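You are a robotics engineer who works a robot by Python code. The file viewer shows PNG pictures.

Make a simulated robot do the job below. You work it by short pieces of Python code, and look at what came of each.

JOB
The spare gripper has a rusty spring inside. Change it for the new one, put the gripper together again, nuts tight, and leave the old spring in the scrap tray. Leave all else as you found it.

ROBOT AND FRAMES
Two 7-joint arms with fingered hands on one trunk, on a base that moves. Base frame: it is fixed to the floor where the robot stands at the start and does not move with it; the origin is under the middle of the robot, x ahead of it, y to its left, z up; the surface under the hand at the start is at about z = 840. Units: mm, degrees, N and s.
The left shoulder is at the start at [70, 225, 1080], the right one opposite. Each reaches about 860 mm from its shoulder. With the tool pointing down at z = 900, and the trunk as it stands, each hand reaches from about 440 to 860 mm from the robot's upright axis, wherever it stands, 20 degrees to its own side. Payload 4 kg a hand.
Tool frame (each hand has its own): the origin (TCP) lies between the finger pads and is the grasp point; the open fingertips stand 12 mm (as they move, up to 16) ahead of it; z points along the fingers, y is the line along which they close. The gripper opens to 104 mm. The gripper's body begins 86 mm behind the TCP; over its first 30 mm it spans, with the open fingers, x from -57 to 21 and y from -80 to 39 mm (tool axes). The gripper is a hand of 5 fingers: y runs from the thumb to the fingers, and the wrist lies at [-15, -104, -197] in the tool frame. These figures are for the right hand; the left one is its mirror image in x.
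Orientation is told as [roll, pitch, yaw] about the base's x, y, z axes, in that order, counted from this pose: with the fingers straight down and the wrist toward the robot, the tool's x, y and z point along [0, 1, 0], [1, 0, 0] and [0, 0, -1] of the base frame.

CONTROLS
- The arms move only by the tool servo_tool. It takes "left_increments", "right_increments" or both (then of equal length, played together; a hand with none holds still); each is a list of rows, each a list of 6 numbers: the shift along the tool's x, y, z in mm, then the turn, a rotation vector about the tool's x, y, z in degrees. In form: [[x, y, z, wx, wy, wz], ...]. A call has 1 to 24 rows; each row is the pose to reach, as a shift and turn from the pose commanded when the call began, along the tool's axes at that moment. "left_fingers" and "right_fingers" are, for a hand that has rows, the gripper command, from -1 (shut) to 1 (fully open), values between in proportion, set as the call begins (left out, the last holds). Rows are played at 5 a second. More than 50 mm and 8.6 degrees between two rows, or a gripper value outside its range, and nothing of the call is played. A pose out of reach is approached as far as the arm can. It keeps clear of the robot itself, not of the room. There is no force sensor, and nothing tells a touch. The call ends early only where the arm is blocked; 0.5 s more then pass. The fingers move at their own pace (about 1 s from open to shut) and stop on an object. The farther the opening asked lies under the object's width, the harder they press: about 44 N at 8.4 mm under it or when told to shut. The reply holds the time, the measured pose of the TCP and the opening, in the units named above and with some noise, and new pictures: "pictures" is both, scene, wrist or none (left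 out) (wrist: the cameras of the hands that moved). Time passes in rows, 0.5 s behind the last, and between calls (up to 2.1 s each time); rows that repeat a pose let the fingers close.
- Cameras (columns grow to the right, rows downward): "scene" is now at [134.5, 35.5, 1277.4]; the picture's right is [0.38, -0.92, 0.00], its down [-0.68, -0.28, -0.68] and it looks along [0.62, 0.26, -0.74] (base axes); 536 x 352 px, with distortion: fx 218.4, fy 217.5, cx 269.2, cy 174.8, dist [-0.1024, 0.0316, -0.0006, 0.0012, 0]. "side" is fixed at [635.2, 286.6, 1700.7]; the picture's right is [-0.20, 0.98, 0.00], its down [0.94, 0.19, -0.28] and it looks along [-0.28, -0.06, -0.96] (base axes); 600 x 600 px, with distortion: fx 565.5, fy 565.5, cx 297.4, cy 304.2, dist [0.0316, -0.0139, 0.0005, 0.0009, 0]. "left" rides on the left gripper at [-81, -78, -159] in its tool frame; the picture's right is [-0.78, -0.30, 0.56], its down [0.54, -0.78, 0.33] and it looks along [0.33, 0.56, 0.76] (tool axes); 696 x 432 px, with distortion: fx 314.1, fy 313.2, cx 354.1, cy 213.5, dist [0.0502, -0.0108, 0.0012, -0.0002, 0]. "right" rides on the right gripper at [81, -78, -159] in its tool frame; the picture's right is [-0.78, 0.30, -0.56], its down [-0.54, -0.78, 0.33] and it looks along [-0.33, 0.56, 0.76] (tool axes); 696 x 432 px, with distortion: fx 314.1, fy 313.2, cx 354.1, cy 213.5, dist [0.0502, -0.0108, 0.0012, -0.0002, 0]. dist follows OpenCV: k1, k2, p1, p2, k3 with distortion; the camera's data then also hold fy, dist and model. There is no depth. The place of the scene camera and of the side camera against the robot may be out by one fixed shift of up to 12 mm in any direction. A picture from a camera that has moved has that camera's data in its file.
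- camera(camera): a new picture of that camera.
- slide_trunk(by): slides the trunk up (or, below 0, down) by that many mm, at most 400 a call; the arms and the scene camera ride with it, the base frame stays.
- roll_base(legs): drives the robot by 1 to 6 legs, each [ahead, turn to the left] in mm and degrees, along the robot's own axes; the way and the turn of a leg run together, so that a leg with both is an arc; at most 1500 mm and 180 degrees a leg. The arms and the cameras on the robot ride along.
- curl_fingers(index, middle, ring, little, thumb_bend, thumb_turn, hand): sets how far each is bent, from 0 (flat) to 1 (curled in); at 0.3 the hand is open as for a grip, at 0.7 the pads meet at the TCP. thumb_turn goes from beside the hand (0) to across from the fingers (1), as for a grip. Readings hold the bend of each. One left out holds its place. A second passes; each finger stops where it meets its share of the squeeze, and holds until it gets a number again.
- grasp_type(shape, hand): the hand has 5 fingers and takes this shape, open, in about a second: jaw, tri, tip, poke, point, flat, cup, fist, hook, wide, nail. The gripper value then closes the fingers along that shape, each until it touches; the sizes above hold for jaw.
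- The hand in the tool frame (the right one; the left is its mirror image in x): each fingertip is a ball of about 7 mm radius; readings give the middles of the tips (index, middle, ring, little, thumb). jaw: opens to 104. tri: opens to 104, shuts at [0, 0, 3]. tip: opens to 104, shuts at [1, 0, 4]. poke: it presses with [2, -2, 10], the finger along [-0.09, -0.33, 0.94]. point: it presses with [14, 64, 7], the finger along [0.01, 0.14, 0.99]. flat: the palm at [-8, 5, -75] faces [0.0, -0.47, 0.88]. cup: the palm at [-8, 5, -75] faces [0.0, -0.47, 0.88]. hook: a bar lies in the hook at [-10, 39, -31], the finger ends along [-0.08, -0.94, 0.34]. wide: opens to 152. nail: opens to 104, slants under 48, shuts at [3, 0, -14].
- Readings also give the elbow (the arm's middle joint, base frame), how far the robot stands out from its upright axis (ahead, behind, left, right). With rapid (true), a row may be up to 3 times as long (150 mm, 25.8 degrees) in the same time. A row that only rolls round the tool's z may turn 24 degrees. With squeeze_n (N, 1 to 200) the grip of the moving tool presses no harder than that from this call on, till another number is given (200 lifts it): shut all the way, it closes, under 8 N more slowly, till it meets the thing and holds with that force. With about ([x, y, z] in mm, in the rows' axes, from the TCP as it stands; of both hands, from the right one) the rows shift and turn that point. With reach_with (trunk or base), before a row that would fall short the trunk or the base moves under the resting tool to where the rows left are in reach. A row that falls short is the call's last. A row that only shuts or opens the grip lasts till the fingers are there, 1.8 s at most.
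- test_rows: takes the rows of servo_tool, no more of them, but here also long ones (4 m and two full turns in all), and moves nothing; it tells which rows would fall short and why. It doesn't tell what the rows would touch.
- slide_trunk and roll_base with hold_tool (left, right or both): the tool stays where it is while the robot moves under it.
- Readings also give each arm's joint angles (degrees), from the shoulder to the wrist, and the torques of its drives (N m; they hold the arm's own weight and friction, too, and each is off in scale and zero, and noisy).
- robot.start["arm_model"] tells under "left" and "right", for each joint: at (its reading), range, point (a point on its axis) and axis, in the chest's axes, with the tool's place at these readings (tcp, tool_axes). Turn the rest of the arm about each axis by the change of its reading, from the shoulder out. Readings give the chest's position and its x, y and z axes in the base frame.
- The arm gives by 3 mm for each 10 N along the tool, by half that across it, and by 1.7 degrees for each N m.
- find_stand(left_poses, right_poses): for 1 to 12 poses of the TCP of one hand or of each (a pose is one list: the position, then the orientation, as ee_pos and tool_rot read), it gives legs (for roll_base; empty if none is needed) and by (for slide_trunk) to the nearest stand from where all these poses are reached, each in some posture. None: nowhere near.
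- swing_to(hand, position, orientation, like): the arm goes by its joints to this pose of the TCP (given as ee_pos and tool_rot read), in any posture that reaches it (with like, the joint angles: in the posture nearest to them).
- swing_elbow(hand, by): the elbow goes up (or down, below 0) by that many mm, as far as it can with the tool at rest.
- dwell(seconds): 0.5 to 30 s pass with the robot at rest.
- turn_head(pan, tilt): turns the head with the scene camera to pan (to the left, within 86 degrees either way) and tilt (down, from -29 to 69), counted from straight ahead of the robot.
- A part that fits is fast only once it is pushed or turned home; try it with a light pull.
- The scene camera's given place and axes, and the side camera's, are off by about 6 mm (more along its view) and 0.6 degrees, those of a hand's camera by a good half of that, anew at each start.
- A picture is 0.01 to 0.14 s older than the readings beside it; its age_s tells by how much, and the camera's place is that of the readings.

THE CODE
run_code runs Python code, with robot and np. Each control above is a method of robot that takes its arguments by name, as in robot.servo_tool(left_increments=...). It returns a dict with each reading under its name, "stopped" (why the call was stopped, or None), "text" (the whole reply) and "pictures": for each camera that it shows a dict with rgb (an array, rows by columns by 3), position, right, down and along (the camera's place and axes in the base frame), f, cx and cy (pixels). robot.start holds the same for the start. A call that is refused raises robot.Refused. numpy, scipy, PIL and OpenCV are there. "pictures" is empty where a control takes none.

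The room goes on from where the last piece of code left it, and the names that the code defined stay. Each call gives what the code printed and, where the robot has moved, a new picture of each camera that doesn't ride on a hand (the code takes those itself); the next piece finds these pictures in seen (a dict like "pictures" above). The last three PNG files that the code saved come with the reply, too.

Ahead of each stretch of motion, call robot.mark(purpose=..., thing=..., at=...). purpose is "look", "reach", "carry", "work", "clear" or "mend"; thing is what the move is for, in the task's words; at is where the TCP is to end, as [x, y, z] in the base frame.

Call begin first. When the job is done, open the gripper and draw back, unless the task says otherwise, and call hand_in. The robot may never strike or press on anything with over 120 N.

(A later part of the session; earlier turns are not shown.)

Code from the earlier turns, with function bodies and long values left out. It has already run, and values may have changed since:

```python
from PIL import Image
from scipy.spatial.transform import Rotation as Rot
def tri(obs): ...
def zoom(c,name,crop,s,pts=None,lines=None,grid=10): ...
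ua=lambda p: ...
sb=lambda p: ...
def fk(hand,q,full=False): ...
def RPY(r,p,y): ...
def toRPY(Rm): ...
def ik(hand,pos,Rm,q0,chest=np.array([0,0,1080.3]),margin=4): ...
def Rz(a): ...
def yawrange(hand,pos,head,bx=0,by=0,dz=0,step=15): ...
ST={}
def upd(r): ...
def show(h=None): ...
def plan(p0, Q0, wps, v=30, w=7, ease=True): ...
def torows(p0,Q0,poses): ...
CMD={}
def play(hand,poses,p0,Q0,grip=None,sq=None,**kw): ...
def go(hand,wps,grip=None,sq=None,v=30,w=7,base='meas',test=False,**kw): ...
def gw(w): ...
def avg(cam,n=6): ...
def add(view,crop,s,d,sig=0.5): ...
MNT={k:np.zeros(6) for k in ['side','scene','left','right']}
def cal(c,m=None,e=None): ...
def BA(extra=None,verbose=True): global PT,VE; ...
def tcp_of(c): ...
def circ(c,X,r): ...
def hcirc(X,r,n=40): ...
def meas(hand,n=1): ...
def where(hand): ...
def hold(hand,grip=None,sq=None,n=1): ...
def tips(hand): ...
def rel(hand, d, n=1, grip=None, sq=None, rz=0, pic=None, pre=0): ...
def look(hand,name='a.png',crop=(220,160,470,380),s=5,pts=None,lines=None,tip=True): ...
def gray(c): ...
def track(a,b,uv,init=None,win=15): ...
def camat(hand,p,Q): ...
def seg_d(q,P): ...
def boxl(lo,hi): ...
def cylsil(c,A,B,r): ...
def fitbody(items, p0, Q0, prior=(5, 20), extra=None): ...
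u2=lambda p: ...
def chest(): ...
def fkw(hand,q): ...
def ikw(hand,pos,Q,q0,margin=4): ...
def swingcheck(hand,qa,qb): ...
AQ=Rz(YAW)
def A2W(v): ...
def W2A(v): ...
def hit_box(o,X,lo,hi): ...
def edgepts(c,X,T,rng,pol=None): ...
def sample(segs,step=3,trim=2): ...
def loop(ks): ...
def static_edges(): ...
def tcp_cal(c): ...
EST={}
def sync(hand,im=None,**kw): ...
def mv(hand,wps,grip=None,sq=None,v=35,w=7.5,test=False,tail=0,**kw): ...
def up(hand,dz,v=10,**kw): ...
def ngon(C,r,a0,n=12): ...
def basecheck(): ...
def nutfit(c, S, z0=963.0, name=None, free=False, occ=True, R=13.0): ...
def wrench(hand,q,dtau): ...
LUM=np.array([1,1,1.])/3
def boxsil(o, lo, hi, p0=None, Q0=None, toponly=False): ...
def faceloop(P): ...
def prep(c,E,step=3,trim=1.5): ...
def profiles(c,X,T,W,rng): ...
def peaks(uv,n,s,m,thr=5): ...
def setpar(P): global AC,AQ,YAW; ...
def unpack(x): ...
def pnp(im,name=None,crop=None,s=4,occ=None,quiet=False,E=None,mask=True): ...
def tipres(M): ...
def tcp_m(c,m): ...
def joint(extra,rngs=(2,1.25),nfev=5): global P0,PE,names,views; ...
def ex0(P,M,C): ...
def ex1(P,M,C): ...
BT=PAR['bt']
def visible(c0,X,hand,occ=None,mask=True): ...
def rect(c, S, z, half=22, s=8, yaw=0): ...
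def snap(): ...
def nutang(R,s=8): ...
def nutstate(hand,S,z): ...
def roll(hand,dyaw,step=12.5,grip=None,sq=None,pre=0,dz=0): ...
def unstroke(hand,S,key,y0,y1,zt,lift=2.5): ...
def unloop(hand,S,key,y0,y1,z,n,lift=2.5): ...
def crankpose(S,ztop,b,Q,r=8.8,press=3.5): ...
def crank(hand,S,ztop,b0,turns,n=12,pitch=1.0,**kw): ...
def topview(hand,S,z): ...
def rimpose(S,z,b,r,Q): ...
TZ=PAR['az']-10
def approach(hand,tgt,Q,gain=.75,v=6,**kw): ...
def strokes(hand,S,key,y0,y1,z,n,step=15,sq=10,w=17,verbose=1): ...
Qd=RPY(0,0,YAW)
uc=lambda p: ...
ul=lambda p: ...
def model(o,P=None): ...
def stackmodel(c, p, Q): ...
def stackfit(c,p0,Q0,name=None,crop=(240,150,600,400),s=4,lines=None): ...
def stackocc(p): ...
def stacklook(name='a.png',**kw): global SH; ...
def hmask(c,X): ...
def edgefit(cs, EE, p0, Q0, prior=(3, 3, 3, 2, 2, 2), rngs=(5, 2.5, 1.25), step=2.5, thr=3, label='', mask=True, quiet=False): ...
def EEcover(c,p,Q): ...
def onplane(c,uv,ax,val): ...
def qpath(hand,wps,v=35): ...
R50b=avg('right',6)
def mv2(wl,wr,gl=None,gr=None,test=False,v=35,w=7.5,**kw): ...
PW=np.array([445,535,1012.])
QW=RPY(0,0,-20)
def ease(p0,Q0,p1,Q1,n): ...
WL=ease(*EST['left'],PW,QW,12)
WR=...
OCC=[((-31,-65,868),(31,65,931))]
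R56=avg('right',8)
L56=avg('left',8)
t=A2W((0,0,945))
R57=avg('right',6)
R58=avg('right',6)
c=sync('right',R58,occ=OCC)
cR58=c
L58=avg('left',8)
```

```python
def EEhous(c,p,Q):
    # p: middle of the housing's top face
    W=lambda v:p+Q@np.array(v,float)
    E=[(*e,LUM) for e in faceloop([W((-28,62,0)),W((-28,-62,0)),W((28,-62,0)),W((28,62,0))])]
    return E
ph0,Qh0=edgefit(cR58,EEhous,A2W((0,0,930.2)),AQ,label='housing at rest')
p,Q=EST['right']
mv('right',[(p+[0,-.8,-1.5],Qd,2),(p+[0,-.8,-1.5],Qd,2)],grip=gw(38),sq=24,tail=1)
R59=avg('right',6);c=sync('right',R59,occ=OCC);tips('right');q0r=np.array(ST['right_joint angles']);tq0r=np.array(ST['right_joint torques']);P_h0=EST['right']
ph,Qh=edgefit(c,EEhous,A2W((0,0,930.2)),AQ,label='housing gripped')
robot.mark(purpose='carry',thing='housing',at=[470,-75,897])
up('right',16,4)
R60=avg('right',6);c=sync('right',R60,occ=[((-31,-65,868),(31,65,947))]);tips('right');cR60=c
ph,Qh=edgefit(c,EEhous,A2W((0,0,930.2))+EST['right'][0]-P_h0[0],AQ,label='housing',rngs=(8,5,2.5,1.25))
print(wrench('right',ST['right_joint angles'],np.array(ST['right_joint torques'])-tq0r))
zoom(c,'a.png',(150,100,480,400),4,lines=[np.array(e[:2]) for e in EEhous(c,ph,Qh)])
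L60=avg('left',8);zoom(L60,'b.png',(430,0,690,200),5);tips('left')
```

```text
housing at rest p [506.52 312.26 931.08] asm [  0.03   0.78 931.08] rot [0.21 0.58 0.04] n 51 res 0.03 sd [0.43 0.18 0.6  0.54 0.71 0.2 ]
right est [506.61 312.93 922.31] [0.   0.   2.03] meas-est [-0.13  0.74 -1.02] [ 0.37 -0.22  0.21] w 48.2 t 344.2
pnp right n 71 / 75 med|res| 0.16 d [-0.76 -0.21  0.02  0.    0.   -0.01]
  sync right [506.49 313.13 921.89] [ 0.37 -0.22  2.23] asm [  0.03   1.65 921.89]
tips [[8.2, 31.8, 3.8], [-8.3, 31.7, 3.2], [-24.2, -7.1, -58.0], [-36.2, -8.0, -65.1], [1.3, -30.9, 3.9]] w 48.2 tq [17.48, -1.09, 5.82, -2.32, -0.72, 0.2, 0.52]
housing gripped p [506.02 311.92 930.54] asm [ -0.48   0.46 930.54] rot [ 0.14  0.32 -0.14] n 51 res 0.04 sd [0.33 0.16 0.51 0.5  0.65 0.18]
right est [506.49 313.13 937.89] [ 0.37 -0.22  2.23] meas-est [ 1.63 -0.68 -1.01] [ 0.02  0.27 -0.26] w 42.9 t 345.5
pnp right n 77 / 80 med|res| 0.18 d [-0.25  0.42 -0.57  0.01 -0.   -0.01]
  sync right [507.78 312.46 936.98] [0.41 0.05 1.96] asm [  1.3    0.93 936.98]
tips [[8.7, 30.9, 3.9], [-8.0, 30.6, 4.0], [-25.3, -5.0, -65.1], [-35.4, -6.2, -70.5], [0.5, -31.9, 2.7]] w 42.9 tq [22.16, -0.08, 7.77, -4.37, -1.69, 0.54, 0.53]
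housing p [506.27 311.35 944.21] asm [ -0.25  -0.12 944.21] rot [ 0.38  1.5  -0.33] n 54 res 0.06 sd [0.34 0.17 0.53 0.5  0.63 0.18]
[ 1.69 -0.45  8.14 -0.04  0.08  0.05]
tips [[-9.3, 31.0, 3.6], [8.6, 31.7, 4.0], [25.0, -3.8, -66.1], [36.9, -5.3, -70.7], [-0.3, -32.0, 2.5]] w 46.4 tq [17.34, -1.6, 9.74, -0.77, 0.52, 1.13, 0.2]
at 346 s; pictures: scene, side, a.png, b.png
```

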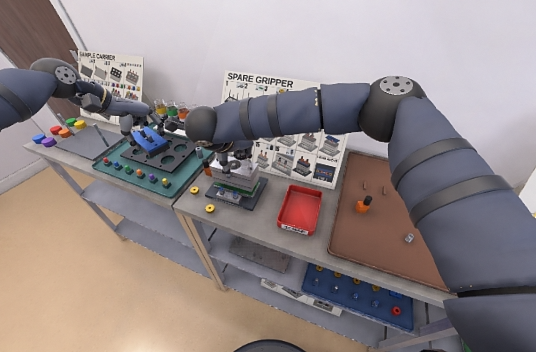

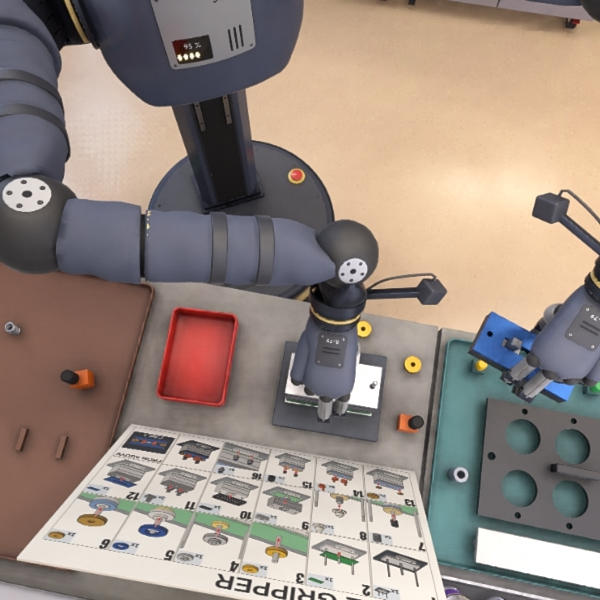

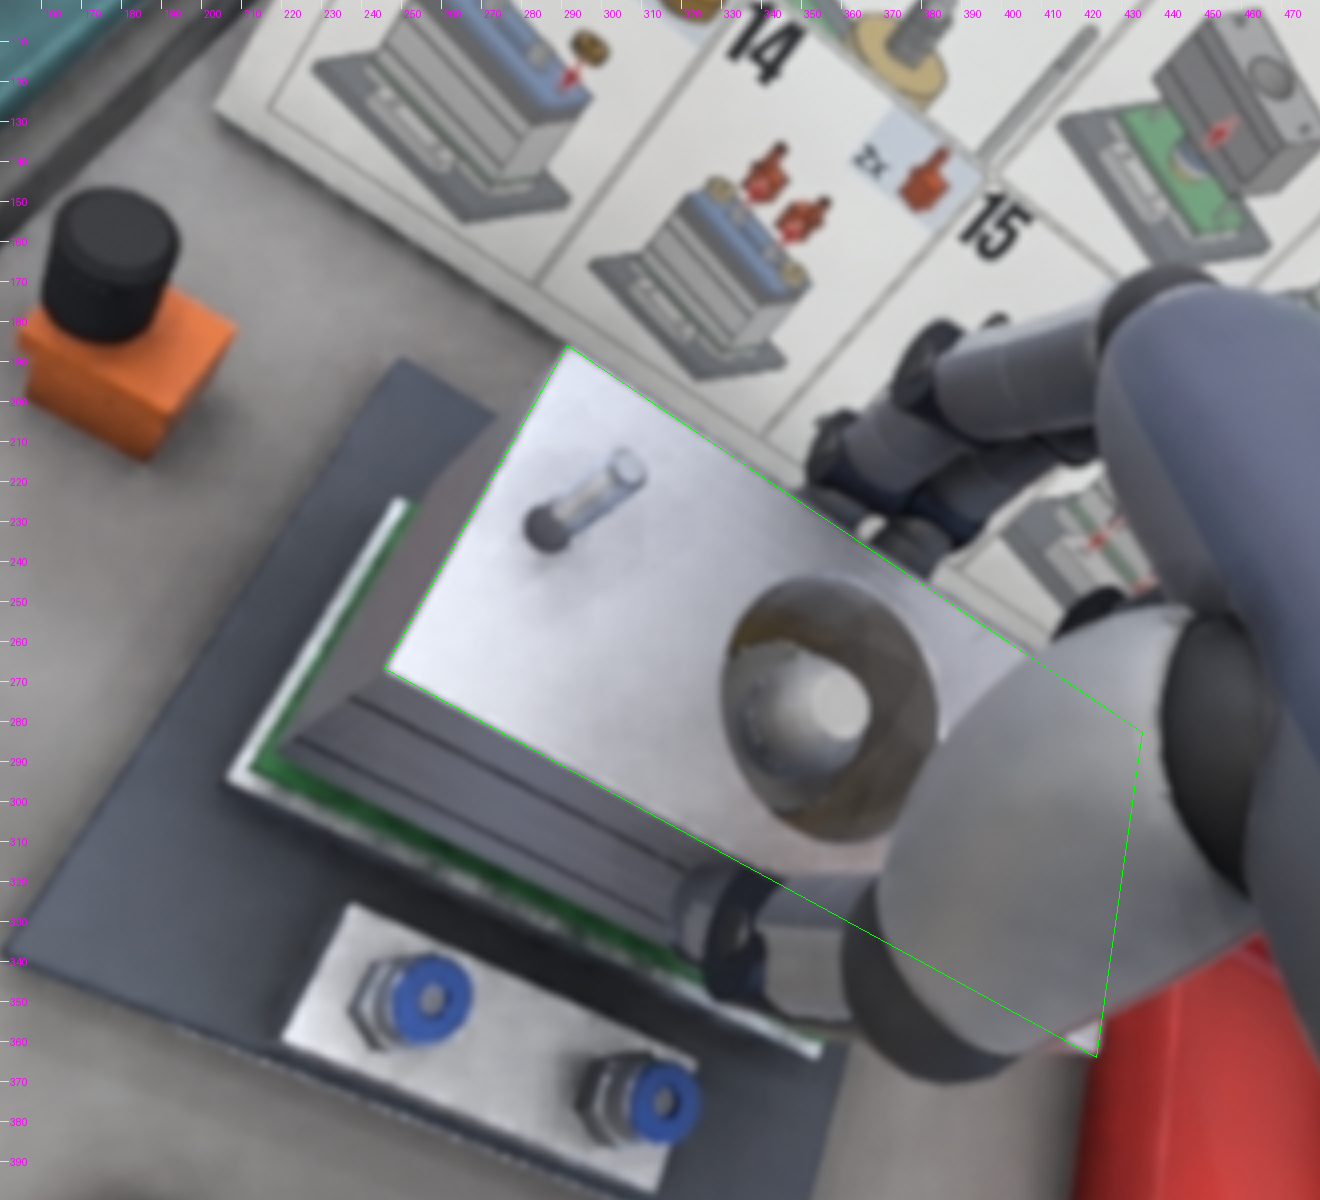

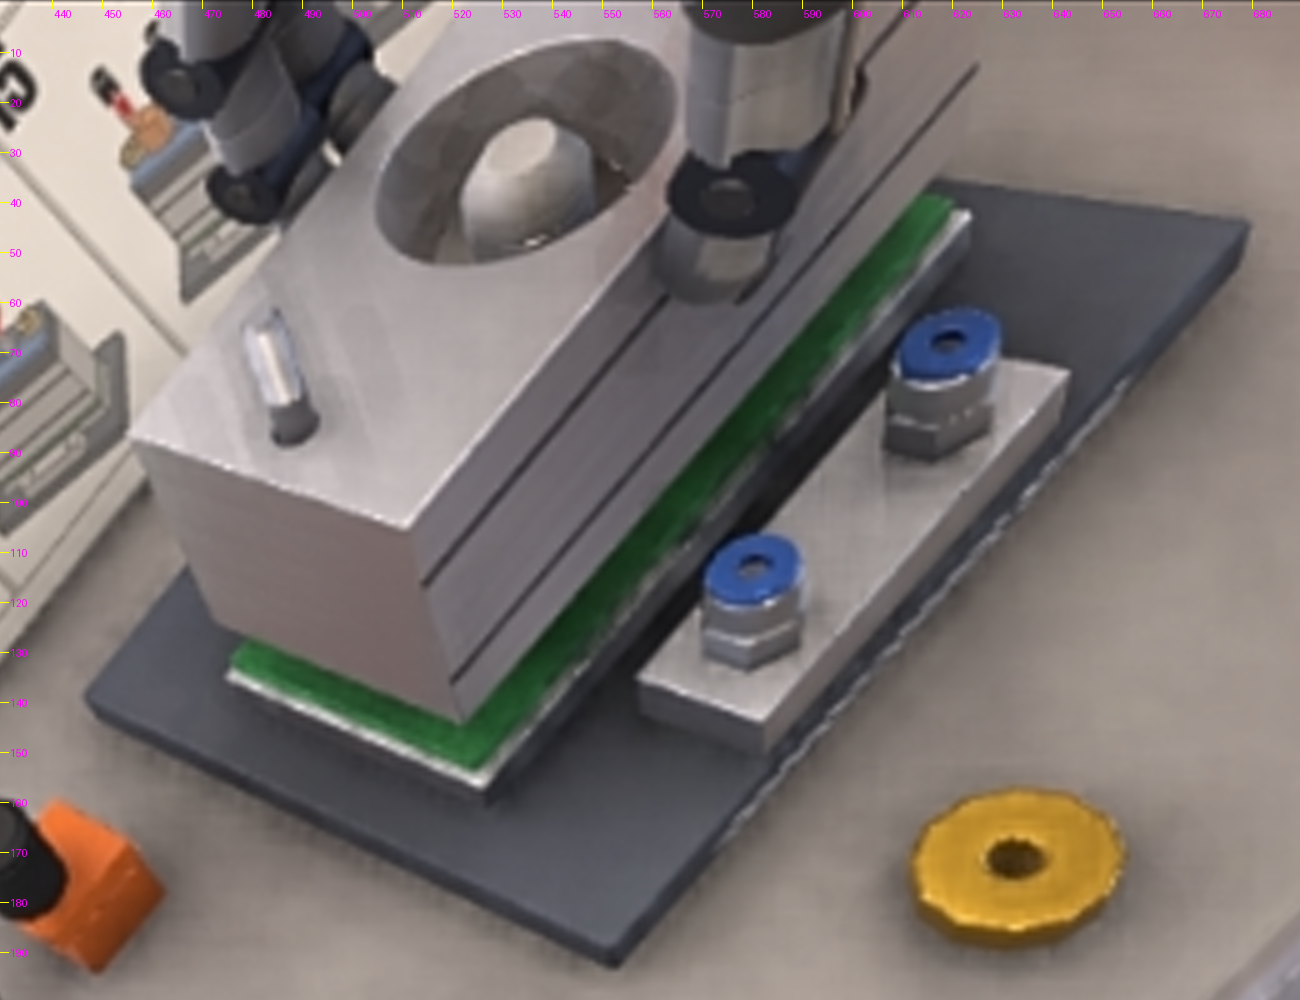

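```python
p,Q=EST['right']
mv('right',[(p+[-1.0,.3,45],Qd,6.5)])
R61=avg('right',6);c=sync('right',R61,occ=[((-31,-65,905),(31,65,995))]);tips('right');cR61=c
ph,Qh=edgefit(c,EEhous,A2W((0,0,929))+EST['right'][0]-P_h0[0],AQ,label='housing',rngs=(8,5,2.5,1.25))
print(wrench('right',ST['right_joint angles'],np.array(ST['right_joint torques'])-tq0r))
zoom(c,'a.png',(120,100,480,420),4,lines=[np.array(e[:2]) for e in EEhous(c,ph,Qh)])
L61=avg('left',8);zoom(L61,'b.png',(260,0,690,400),3);tips('left')
```

```text
right est [506.78 312.76 981.98] [0.   0.   2.03] meas-est [ 0.94  1.72 -0.34] [-0.25 -0.03 -0.07] w 42.8 t 347.9
pnp right n 139 / 141 med|res| 0.15 d [ 0.33 -0.57  0.11 -0.   -0.02 -0.04]
  sync right [507.65 313.61 981.82] [-0.25 -0.05  1.92] asm [  1.21   2.09 981.82]
tips [[8.7, 30.9, 3.9], [-8.0, 30.6, 4.0], [-25.3, -5.0, -65.1], [-35.4, -6.2, -70.5], [0.5, -31.9, 2.7]] w 42.8 tq [22.12, 0.05, 8.21, -4.08, -1.82, 0.23, 0.62]
housing p [506.26 312.38 989.06] asm [ -0.22   0.91 989.06] rot [-0.06  1.06 -0.06] n 52 res 0.04 sd [0.32 0.17 0.52 0.5  0.64 0.18]
[ 1.45  0.76  8.45 -0.    0.06  0.01]
tips [[-9.3, 31.0, 3.6], [8.6, 31.7, 4.0], [25.0, -3.8, -66.1], [36.9, -5.3, -70.7], [-0.3, -32.0, 2.5]] w 46.3 tq [17.73, -1.0, 10.26, -0.86, 0.56, 1.03, 0.17]
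at 348 s; pictures: scene, side, a.png, b.png
```

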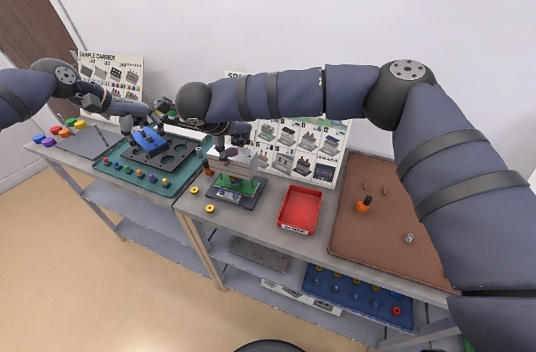

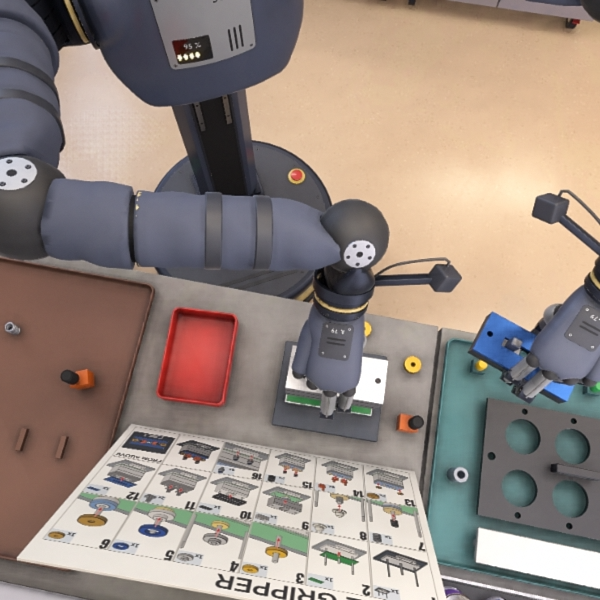

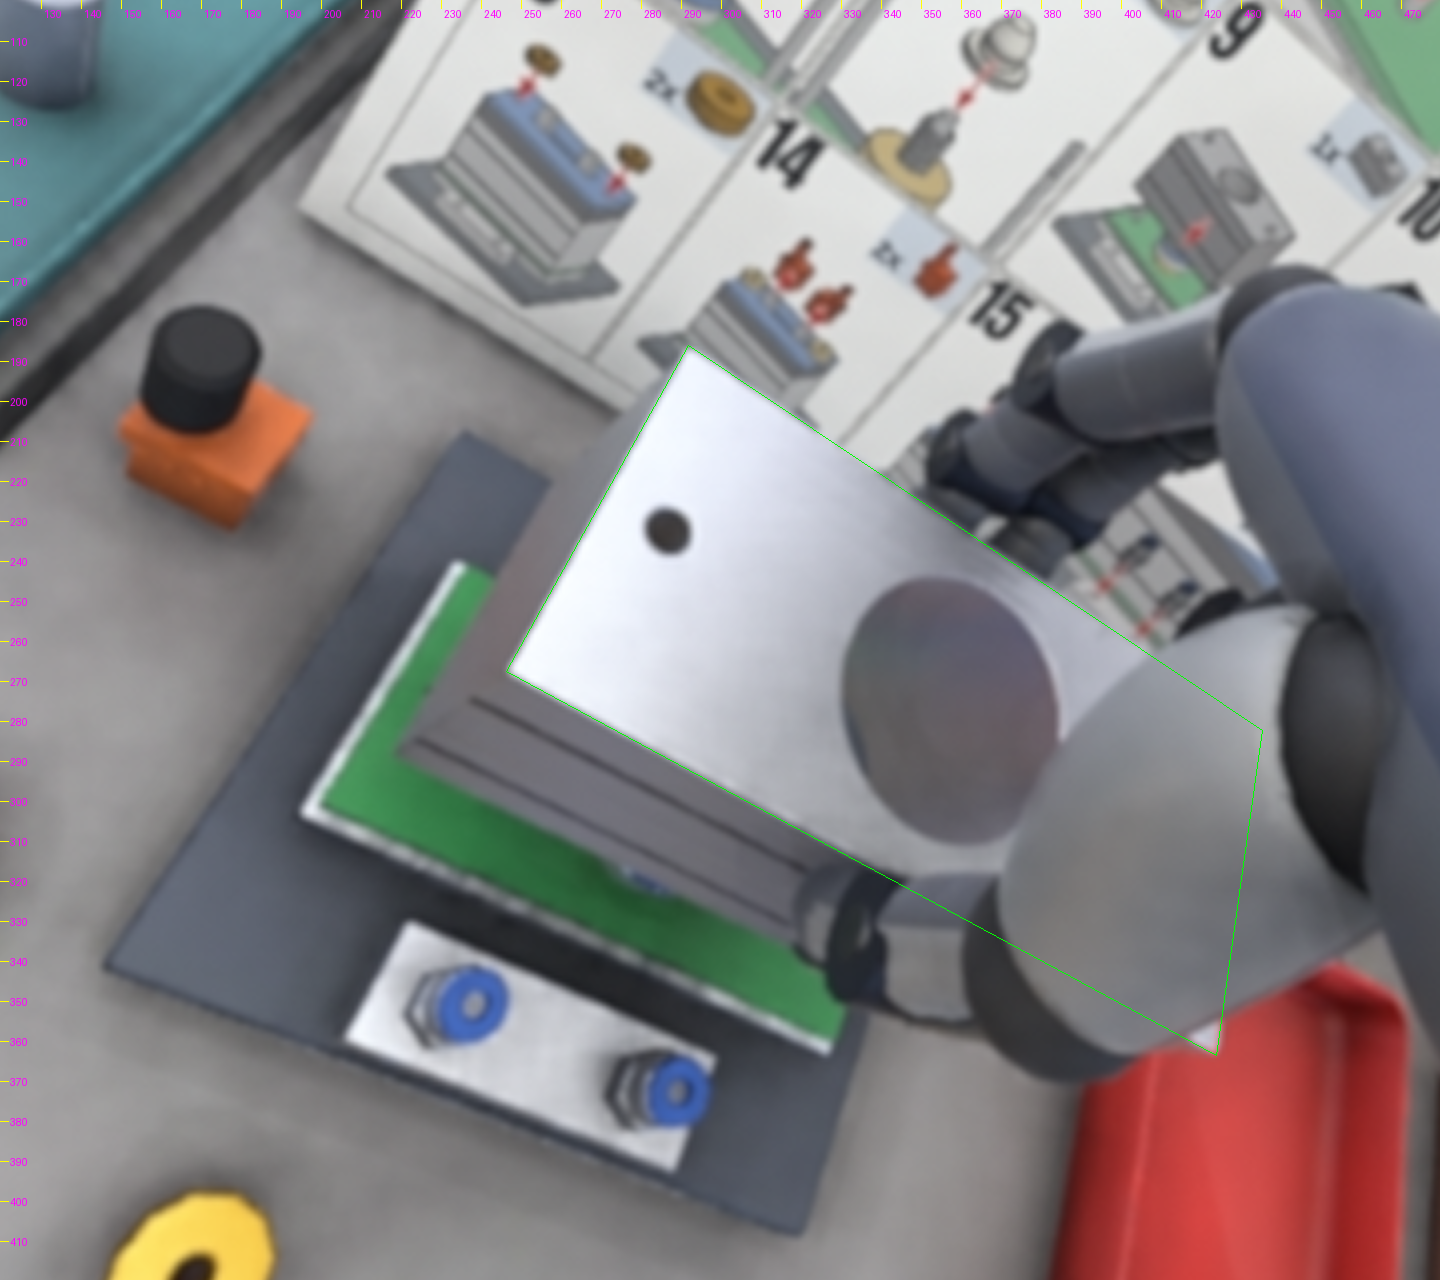

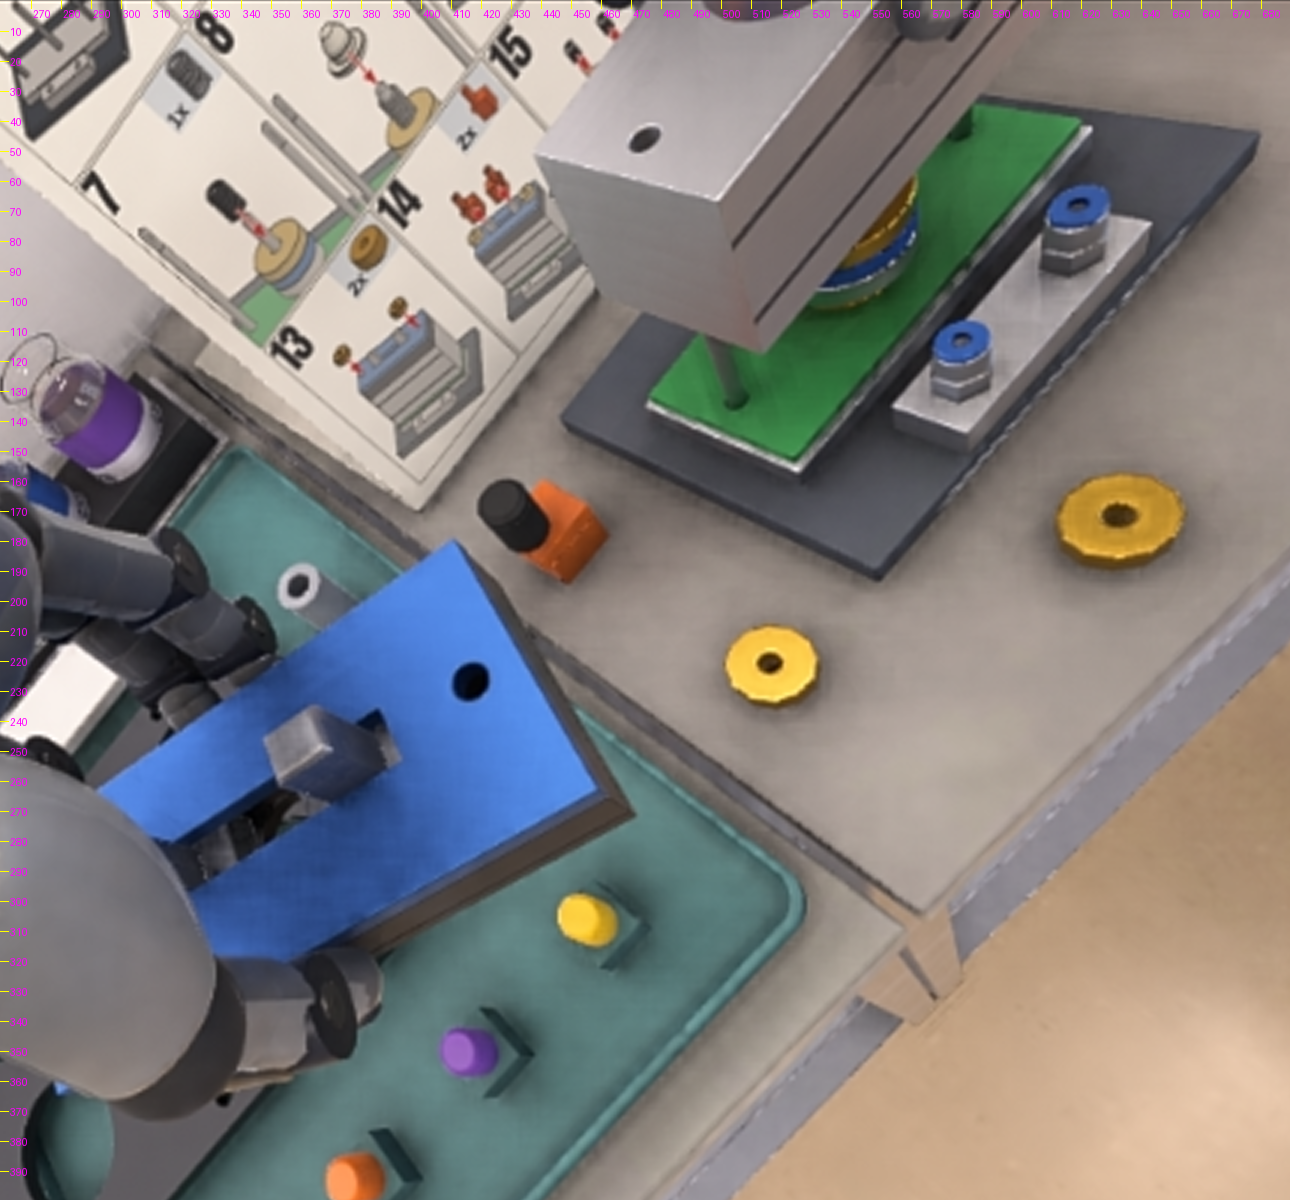

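```python
p,Q=EST['right']
mv('right',[(p+[-.7,-1.0,42],Qd,7),(p+[-.7,-1.0,62],Qd,10)])
R62=avg('right',8);c=sync('right',R62,occ=[((-31,-65,975),(31,65,1060))]);tips('right');cR62=c
ph,Qh=edgefit(c,EEhous,A2W((0,0,929))+EST['right'][0]-P_h0[0],AQ,label='housing',rngs=(8,5,2.5,1.25))
pt,Qt=EST['right'];HOUSin=(Qt.T@(ph-pt),Qt.T@Qh);print(HOUSin[0])
zoom(c,'a.png',(120,100,480,420),4,lines=[np.array(e[:2]) for e in EEhous(c,ph,Qh)])
L62=avg('left',8);zoom(L62,'b.png',(430,0,690,200),5)
for tp,yw in [((470,-60,900),2),((490,-70,900),2),((490,-70,900),20),((500,-175,862),2),((500,-175,862),30),((500,-175,862),60),((500,-175,862),-45)]:
    print(tp,yw);qpath('right',[(np.array([500,100,1040.]),Qd),(np.array(tp,float),RPY(0,0,yw))])
```

```text
right est [ 506.95  312.61 1043.82] [0.   0.   2.03] meas-est [-1.88 -0.58 -1.97] [0.22 0.06 0.1 ] w 42.8 t 350.2
pnp right n 159 / 159 med|res| 0.13 d [-0.22 -0.67 -0.24 -0.01 -0.   -0.03]
  sync right [ 505.09  311.44 1041.96] [0.22 0.06 2.1 ] asm [  -1.43    0.01 1041.96]
tips [[8.7, 30.9, 3.9], [-8.8, 31.2, 4.2], [-24.9, -3.5, -65.0], [-35.8, -4.9, -70.4], [0.5, -32.2, 2.1]] w 42.8 tq [21.72, 1.05, 7.95, -5.04, -1.81, 0.19, 0.51]
housing p [ 503.75  310.5  1048.56] asm [  -2.79   -0.88 1048.56] rot [ 0.73  1.29 -1.43] n 51 res 0.04 sd [0.35 0.18 0.54 0.54 0.67 0.2 ]
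[-0.86 -1.37 -6.61]
(470, -60, 900) 2
right end q [  79.   73.  -87.  140. -129.   93.  -85.] pts [array([ 428., -369., 1119.]), array([ 435., -268., 1113.]), array([ 408.,  -59., 1104.])]
(490, -70, 900) 2
right end q [  79.   77.  -88.  140. -131.   89.  -88.] pts [array([ 411., -388., 1125.]), array([ 425., -288., 1115.]), array([ 415.,  -78., 1102.])]
(490, -70, 900) 20
right end q [  80.   86.  -90.  140. -129.   70. -109.] pts [array([ 373., -422., 1134.]), array([ 403., -326., 1122.]), array([ 424., -117., 1101.])]
(500, -175, 862) 2
right end q [  73.  103.  -95.  140. -141.   62.  -99.] pts [array([ 291., -467., 1156.]), array([ 342., -386., 1122.]), array([ 414., -198., 1060.])]
(500, -175, 862) 30
right end q [  77.  111. -100.  138. -129.   41. -137.] pts [array([ 247., -480., 1160.]), array([ 312., -411., 1125.]), array([ 417., -240., 1059.])]
(500, -175, 862) 60
right end q [ -12.  131.  -43.  127. -114.  -14. -154.] pts [array([ 352., -354., 1339.]), array([ 398., -335., 1251.]), array([ 461., -273., 1059.])]
(500, -175, 862) -45
right end q [  73.   84.  -92.  140. -134.  104.  -48.] pts [array([ 382., -414., 1124.]), array([ 406., -318., 1099.]), array([ 416., -112., 1059.])]
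at 350 s; pictures: scene, side, a.png, b.png
```

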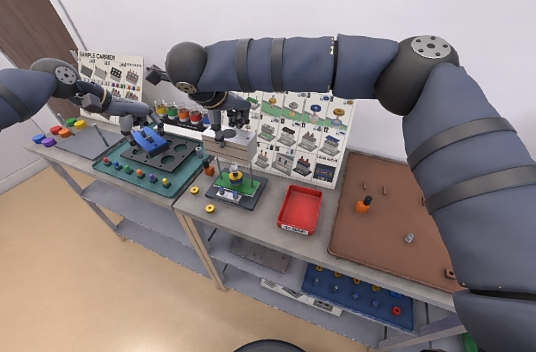

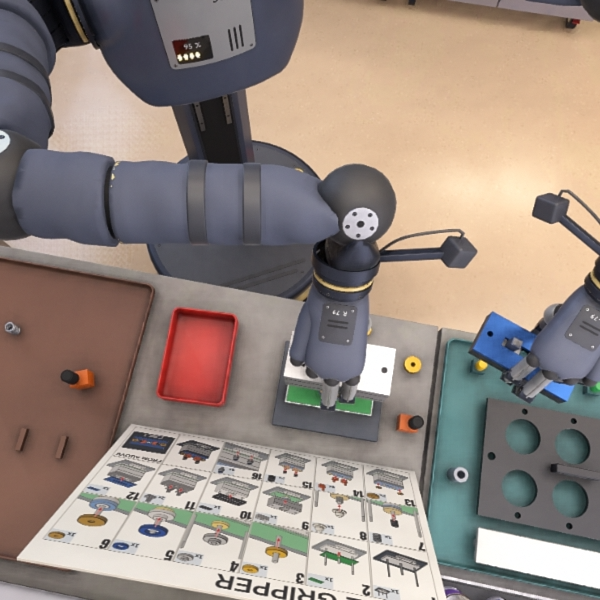

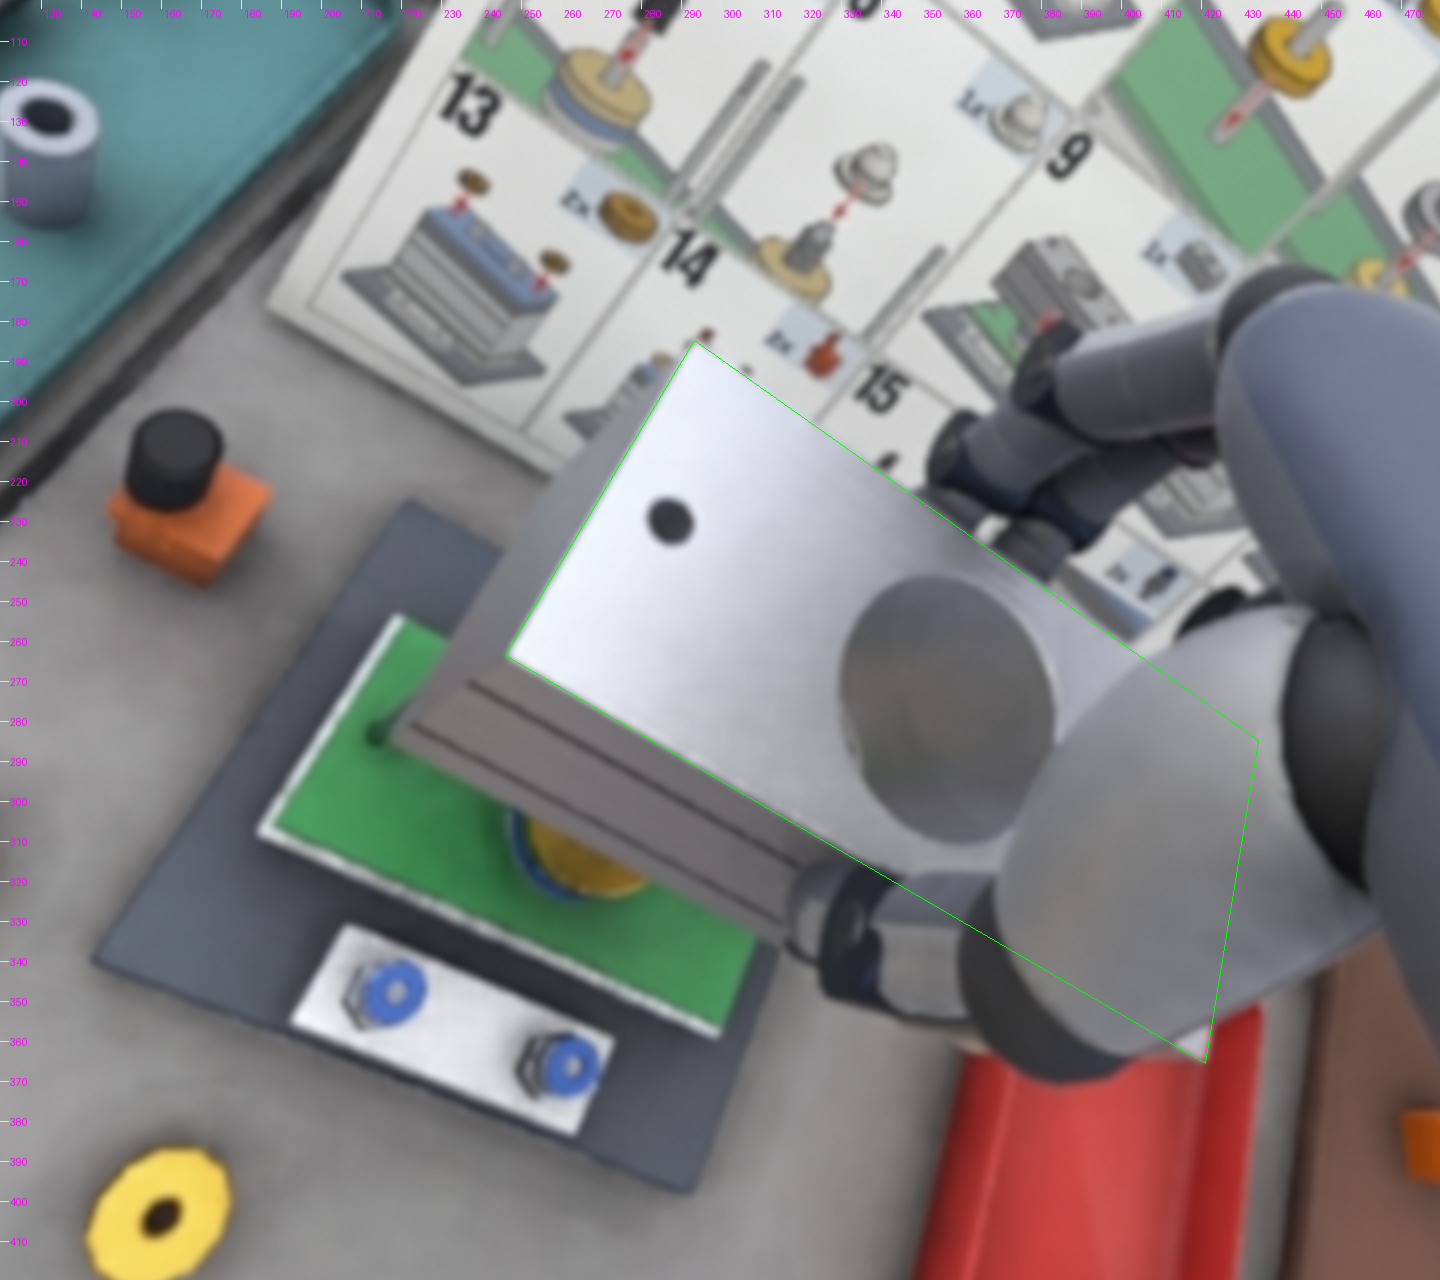

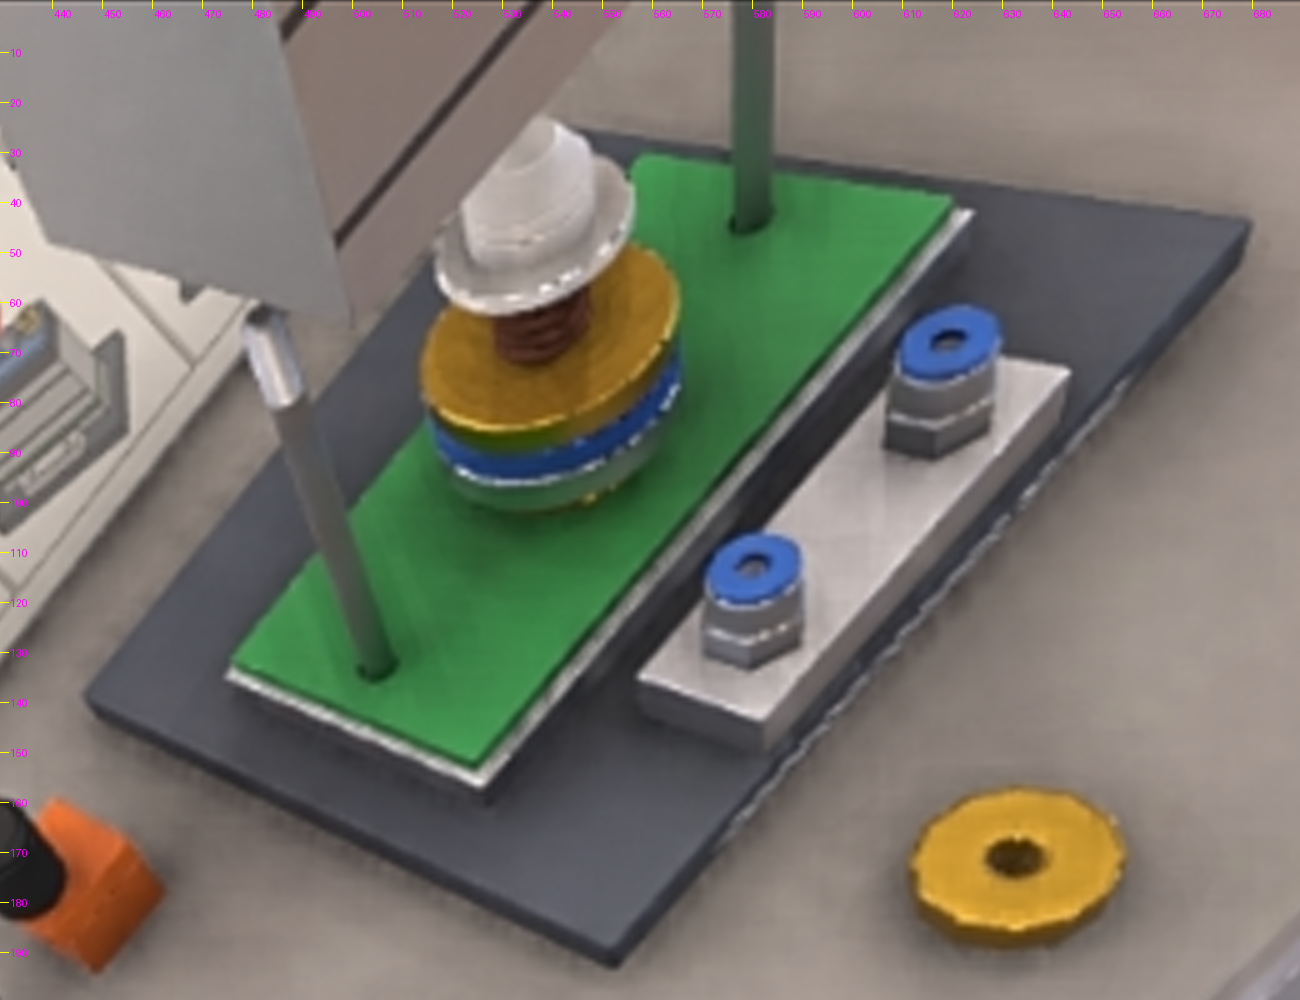

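```python
S62=avg('side',10);C62=avg('scene',10)
zoom(S62,'a.png',(0,300,120,470),7);zoom(C62,'b.png',(345,180,440,260),12);zoom(R50b,'c.png',(380,395,450,432),16)
print(MNT,BT,TZ)
p,Q=EST['right']
W=ease(p,Q,[585,-120,1000],Qd,14)[:-1]+[(np.array([600,-165,965.]),Qd,20),(np.array([602,-170,900.]),Qd,20)]
mv('right',W,test=True);qpath('right',W)
```

```text
{'side': array([-2.99,  3.69,  1.11,  0.39,  0.28,  0.01]), 'scene': array([ 4.98, -1.86, -9.47, -0.12,  0.18, -0.21]), 'left': array([ 4.  , -2.52, -3.74, -0.03,  0.3 ,  0.01]), 'right': array([-1.33, -2.57, -7.4 ,  0.33,  0.2 ,  0.21])} 953.2765196799647 843.3202436964262
21 every row is in reach
right fingertips at the last pose, as now bent (base frame): [[635.0, -159.0, 898.0], [636.0, -177.0, 898.0], [601.0, -194.0, 967.0], [601.0, -205.0, 972.0], [572.0, -169.0, 899.0]]
right end q [ 109.   95. -117.  126. -130.   67. -113.] pts [array([ 331., -449., 1129.]), array([ 396., -372., 1117.]), array([ 498., -189., 1097.])]
at 350 s; pictures: scene, side, a.png, b.png, c.png
```

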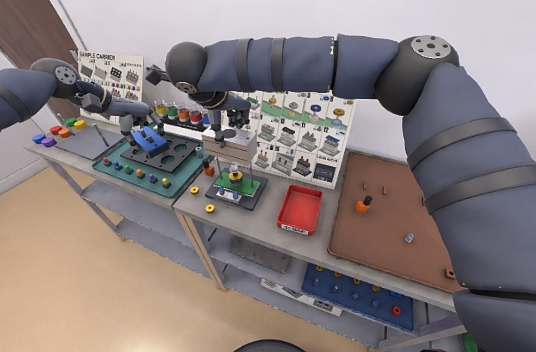

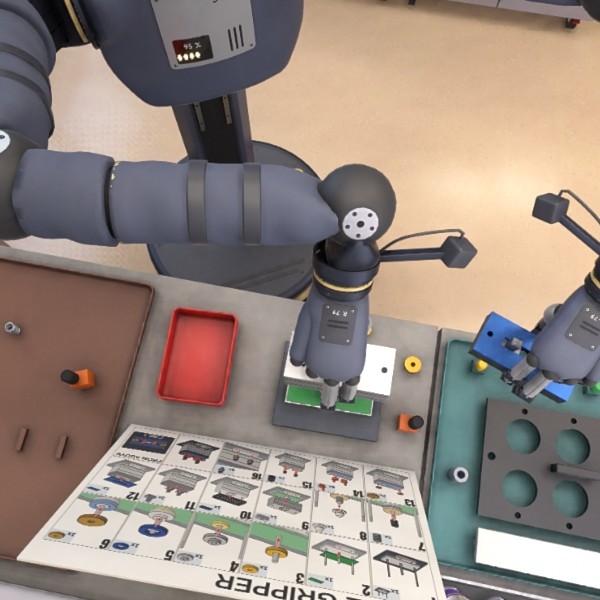

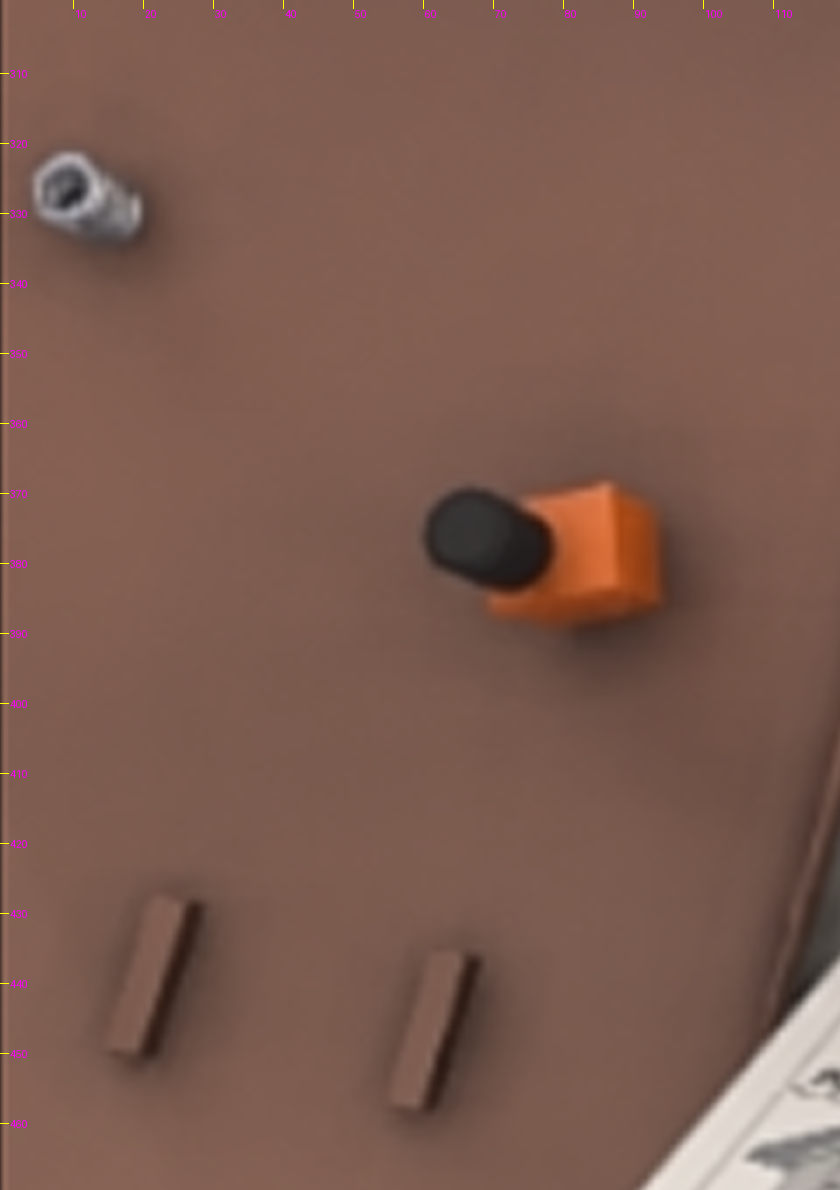

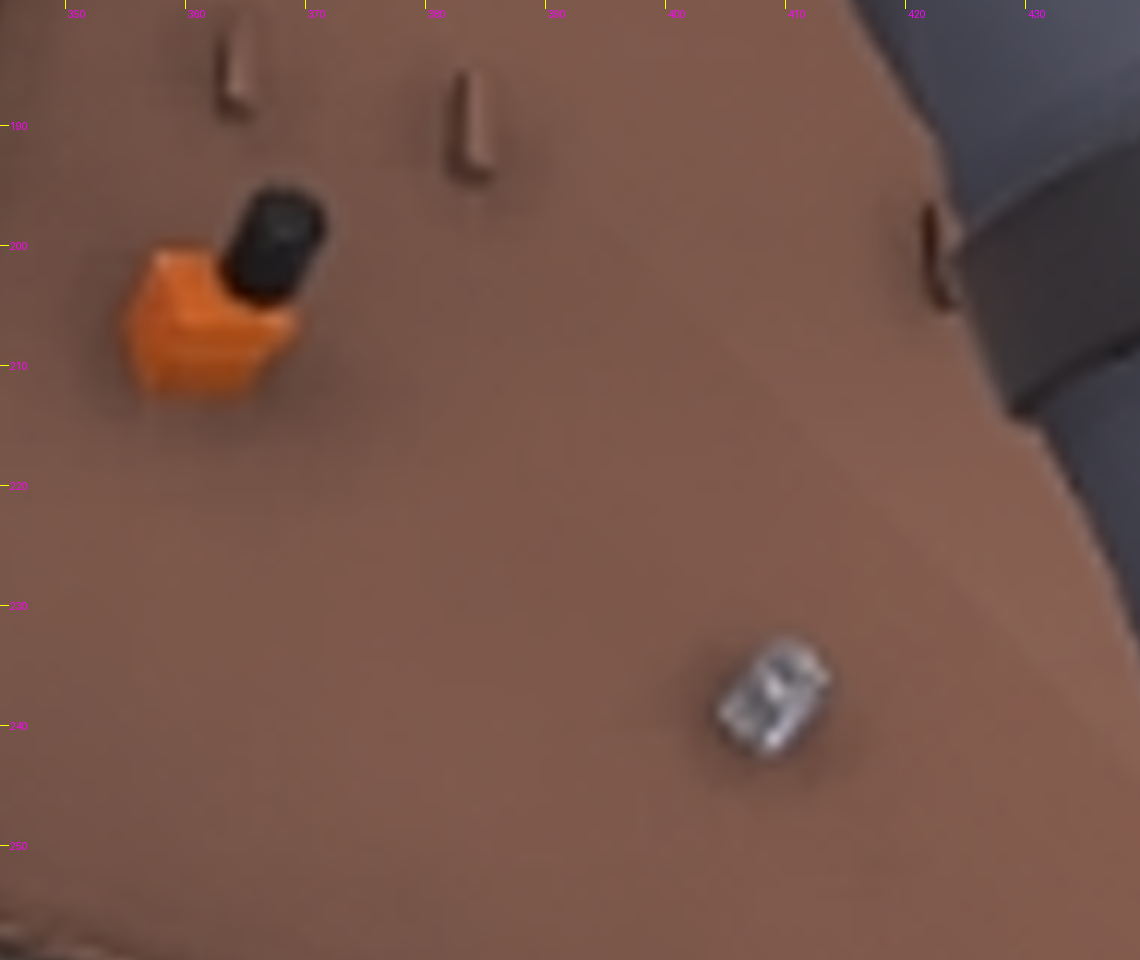

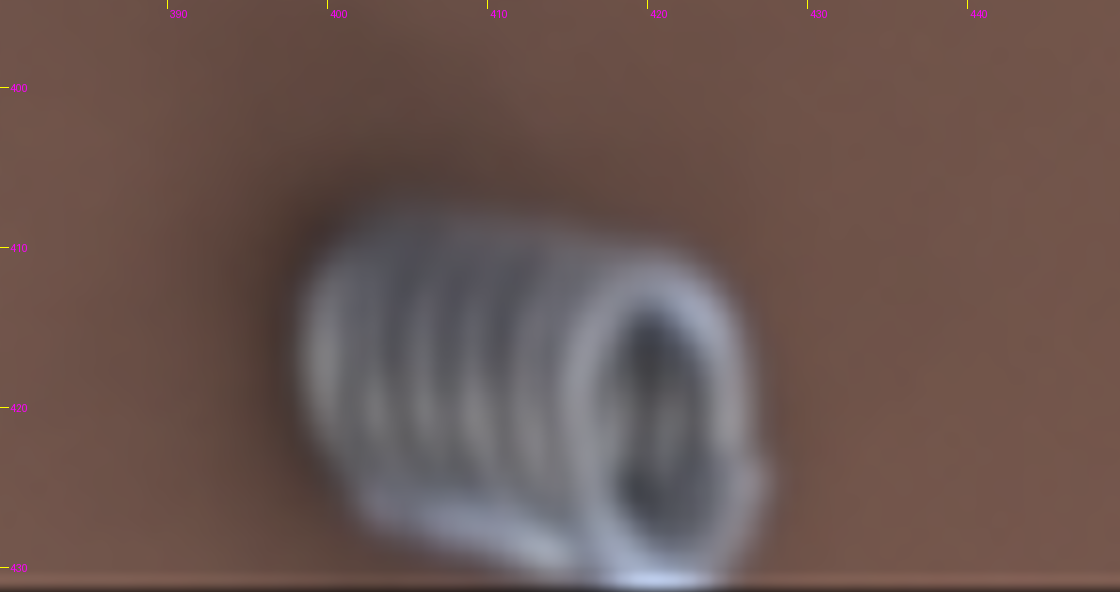

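```python
cs,cc,cr_=cal(S62),cal(C62),cal(R50b)
print(tri([(cs,np.array([9.3,326.7])),(cc,np.array([410.5,235.7])),(cr_,np.array([421,420.7]))]))
print(tri([(cs,np.array([15,329.5])),(cc,np.array([407.3,239.5])),(cr_,np.array([403.3,417.3]))]))
print(chest())
def qend(hand,wps,dz=0,v=35):
    p0,Q0=EST[hand];q=np.array(ST[hand+'_joint angles'],float)
    for i,(p,Q) in enumerate(plan(p0,Q0,wps,v,7.5)):
        r=ikw(hand,p-[0,0,dz],Q,q);q=np.array(r[0] if isinstance(r,tuple) else r)
    return q.round(0),np.round(r[1:] if isinstance(r,tuple) else 0,1)
for dz in (0,70):
  for tp,yw in [((600,-160,897),-20),((590,-150,897),-40),((490,-60,897),-20),((490,-60,897),-40),((505,-175,862),-20),((505,-175,862),-45),((505,-175,862),-60)]:
    try: print(dz,tp,yw,*qend('right',[(np.array([520,100,1030.]),Qd),(np.array(tp,float)+[0,0,70],RPY(0,0,yw)),(np.array(tp,float),RPY(0,0,yw))],dz))
    except Exception as e: print(e)
```

```text
(array([ 508.49, -182.34,  865.08]), [0.93, 0.45, 0.35])
(array([ 508.23, -182.78,  844.81]), [0.44, 0.73, 1.38])
(array([   1. ,    2.5, 1141.4]), array([[ 0.87, -0.5 ,  0.  ],
       [ 0.5 ,  0.87,  0.  ],
       [-0.  , -0.  ,  1.  ]]))
0 (600, -160, 897) -20 [ 107.   85. -117.  126. -132.   83.  -84.] [0.]
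0 (590, -150, 897) -40 [ 106.   76. -118.  124. -126.   96.  -61.] [0.]
0 (490, -60, 897) -20 [  76.   66.  -86.  140. -131.  109.  -61.] [6.]
0 (490, -60, 897) -40 [ 105.   57. -118.  136. -115.  105.  -32.] [0.]
0 (505, -175, 862) -20 [  71.   93.  -92.  140. -140.   85.  -75.] [11.6]
0 (505, -175, 862) -45 [  82.   83. -101.  139. -133.  103.  -48.] [0.]
0 (505, -175, 862) -60 [ 116.   74. -137.  134. -119.  102.  -29.] [0.]
70 (600, -160, 897) -20 [ 101.   81. -125.  122. -141.   74.  -75.] [0.]
70 (590, -150, 897) -40 [  99.   73. -124.  120. -133.   88.  -54.] [0.]
70 (490, -60, 897) -20 [  73.   65.  -99.  137. -144.  101.  -55.] [0.]
70 (490, -60, 897) -40 [  95.   54. -122.  132. -125.  100.  -28.] [0.]
70 (505, -175, 862) -20 [  61.   88.  -98.  137. -156.   80.  -64.] [0.]
70 (505, -175, 862) -45 [  94.   76. -130.  133. -140.   92.  -38.] [0.]
70 (505, -175, 862) -60 [  93.   72. -127.  129. -129.   97.  -25.] [0.]
at 350 s; pictures: none, as the robot has not moved
```

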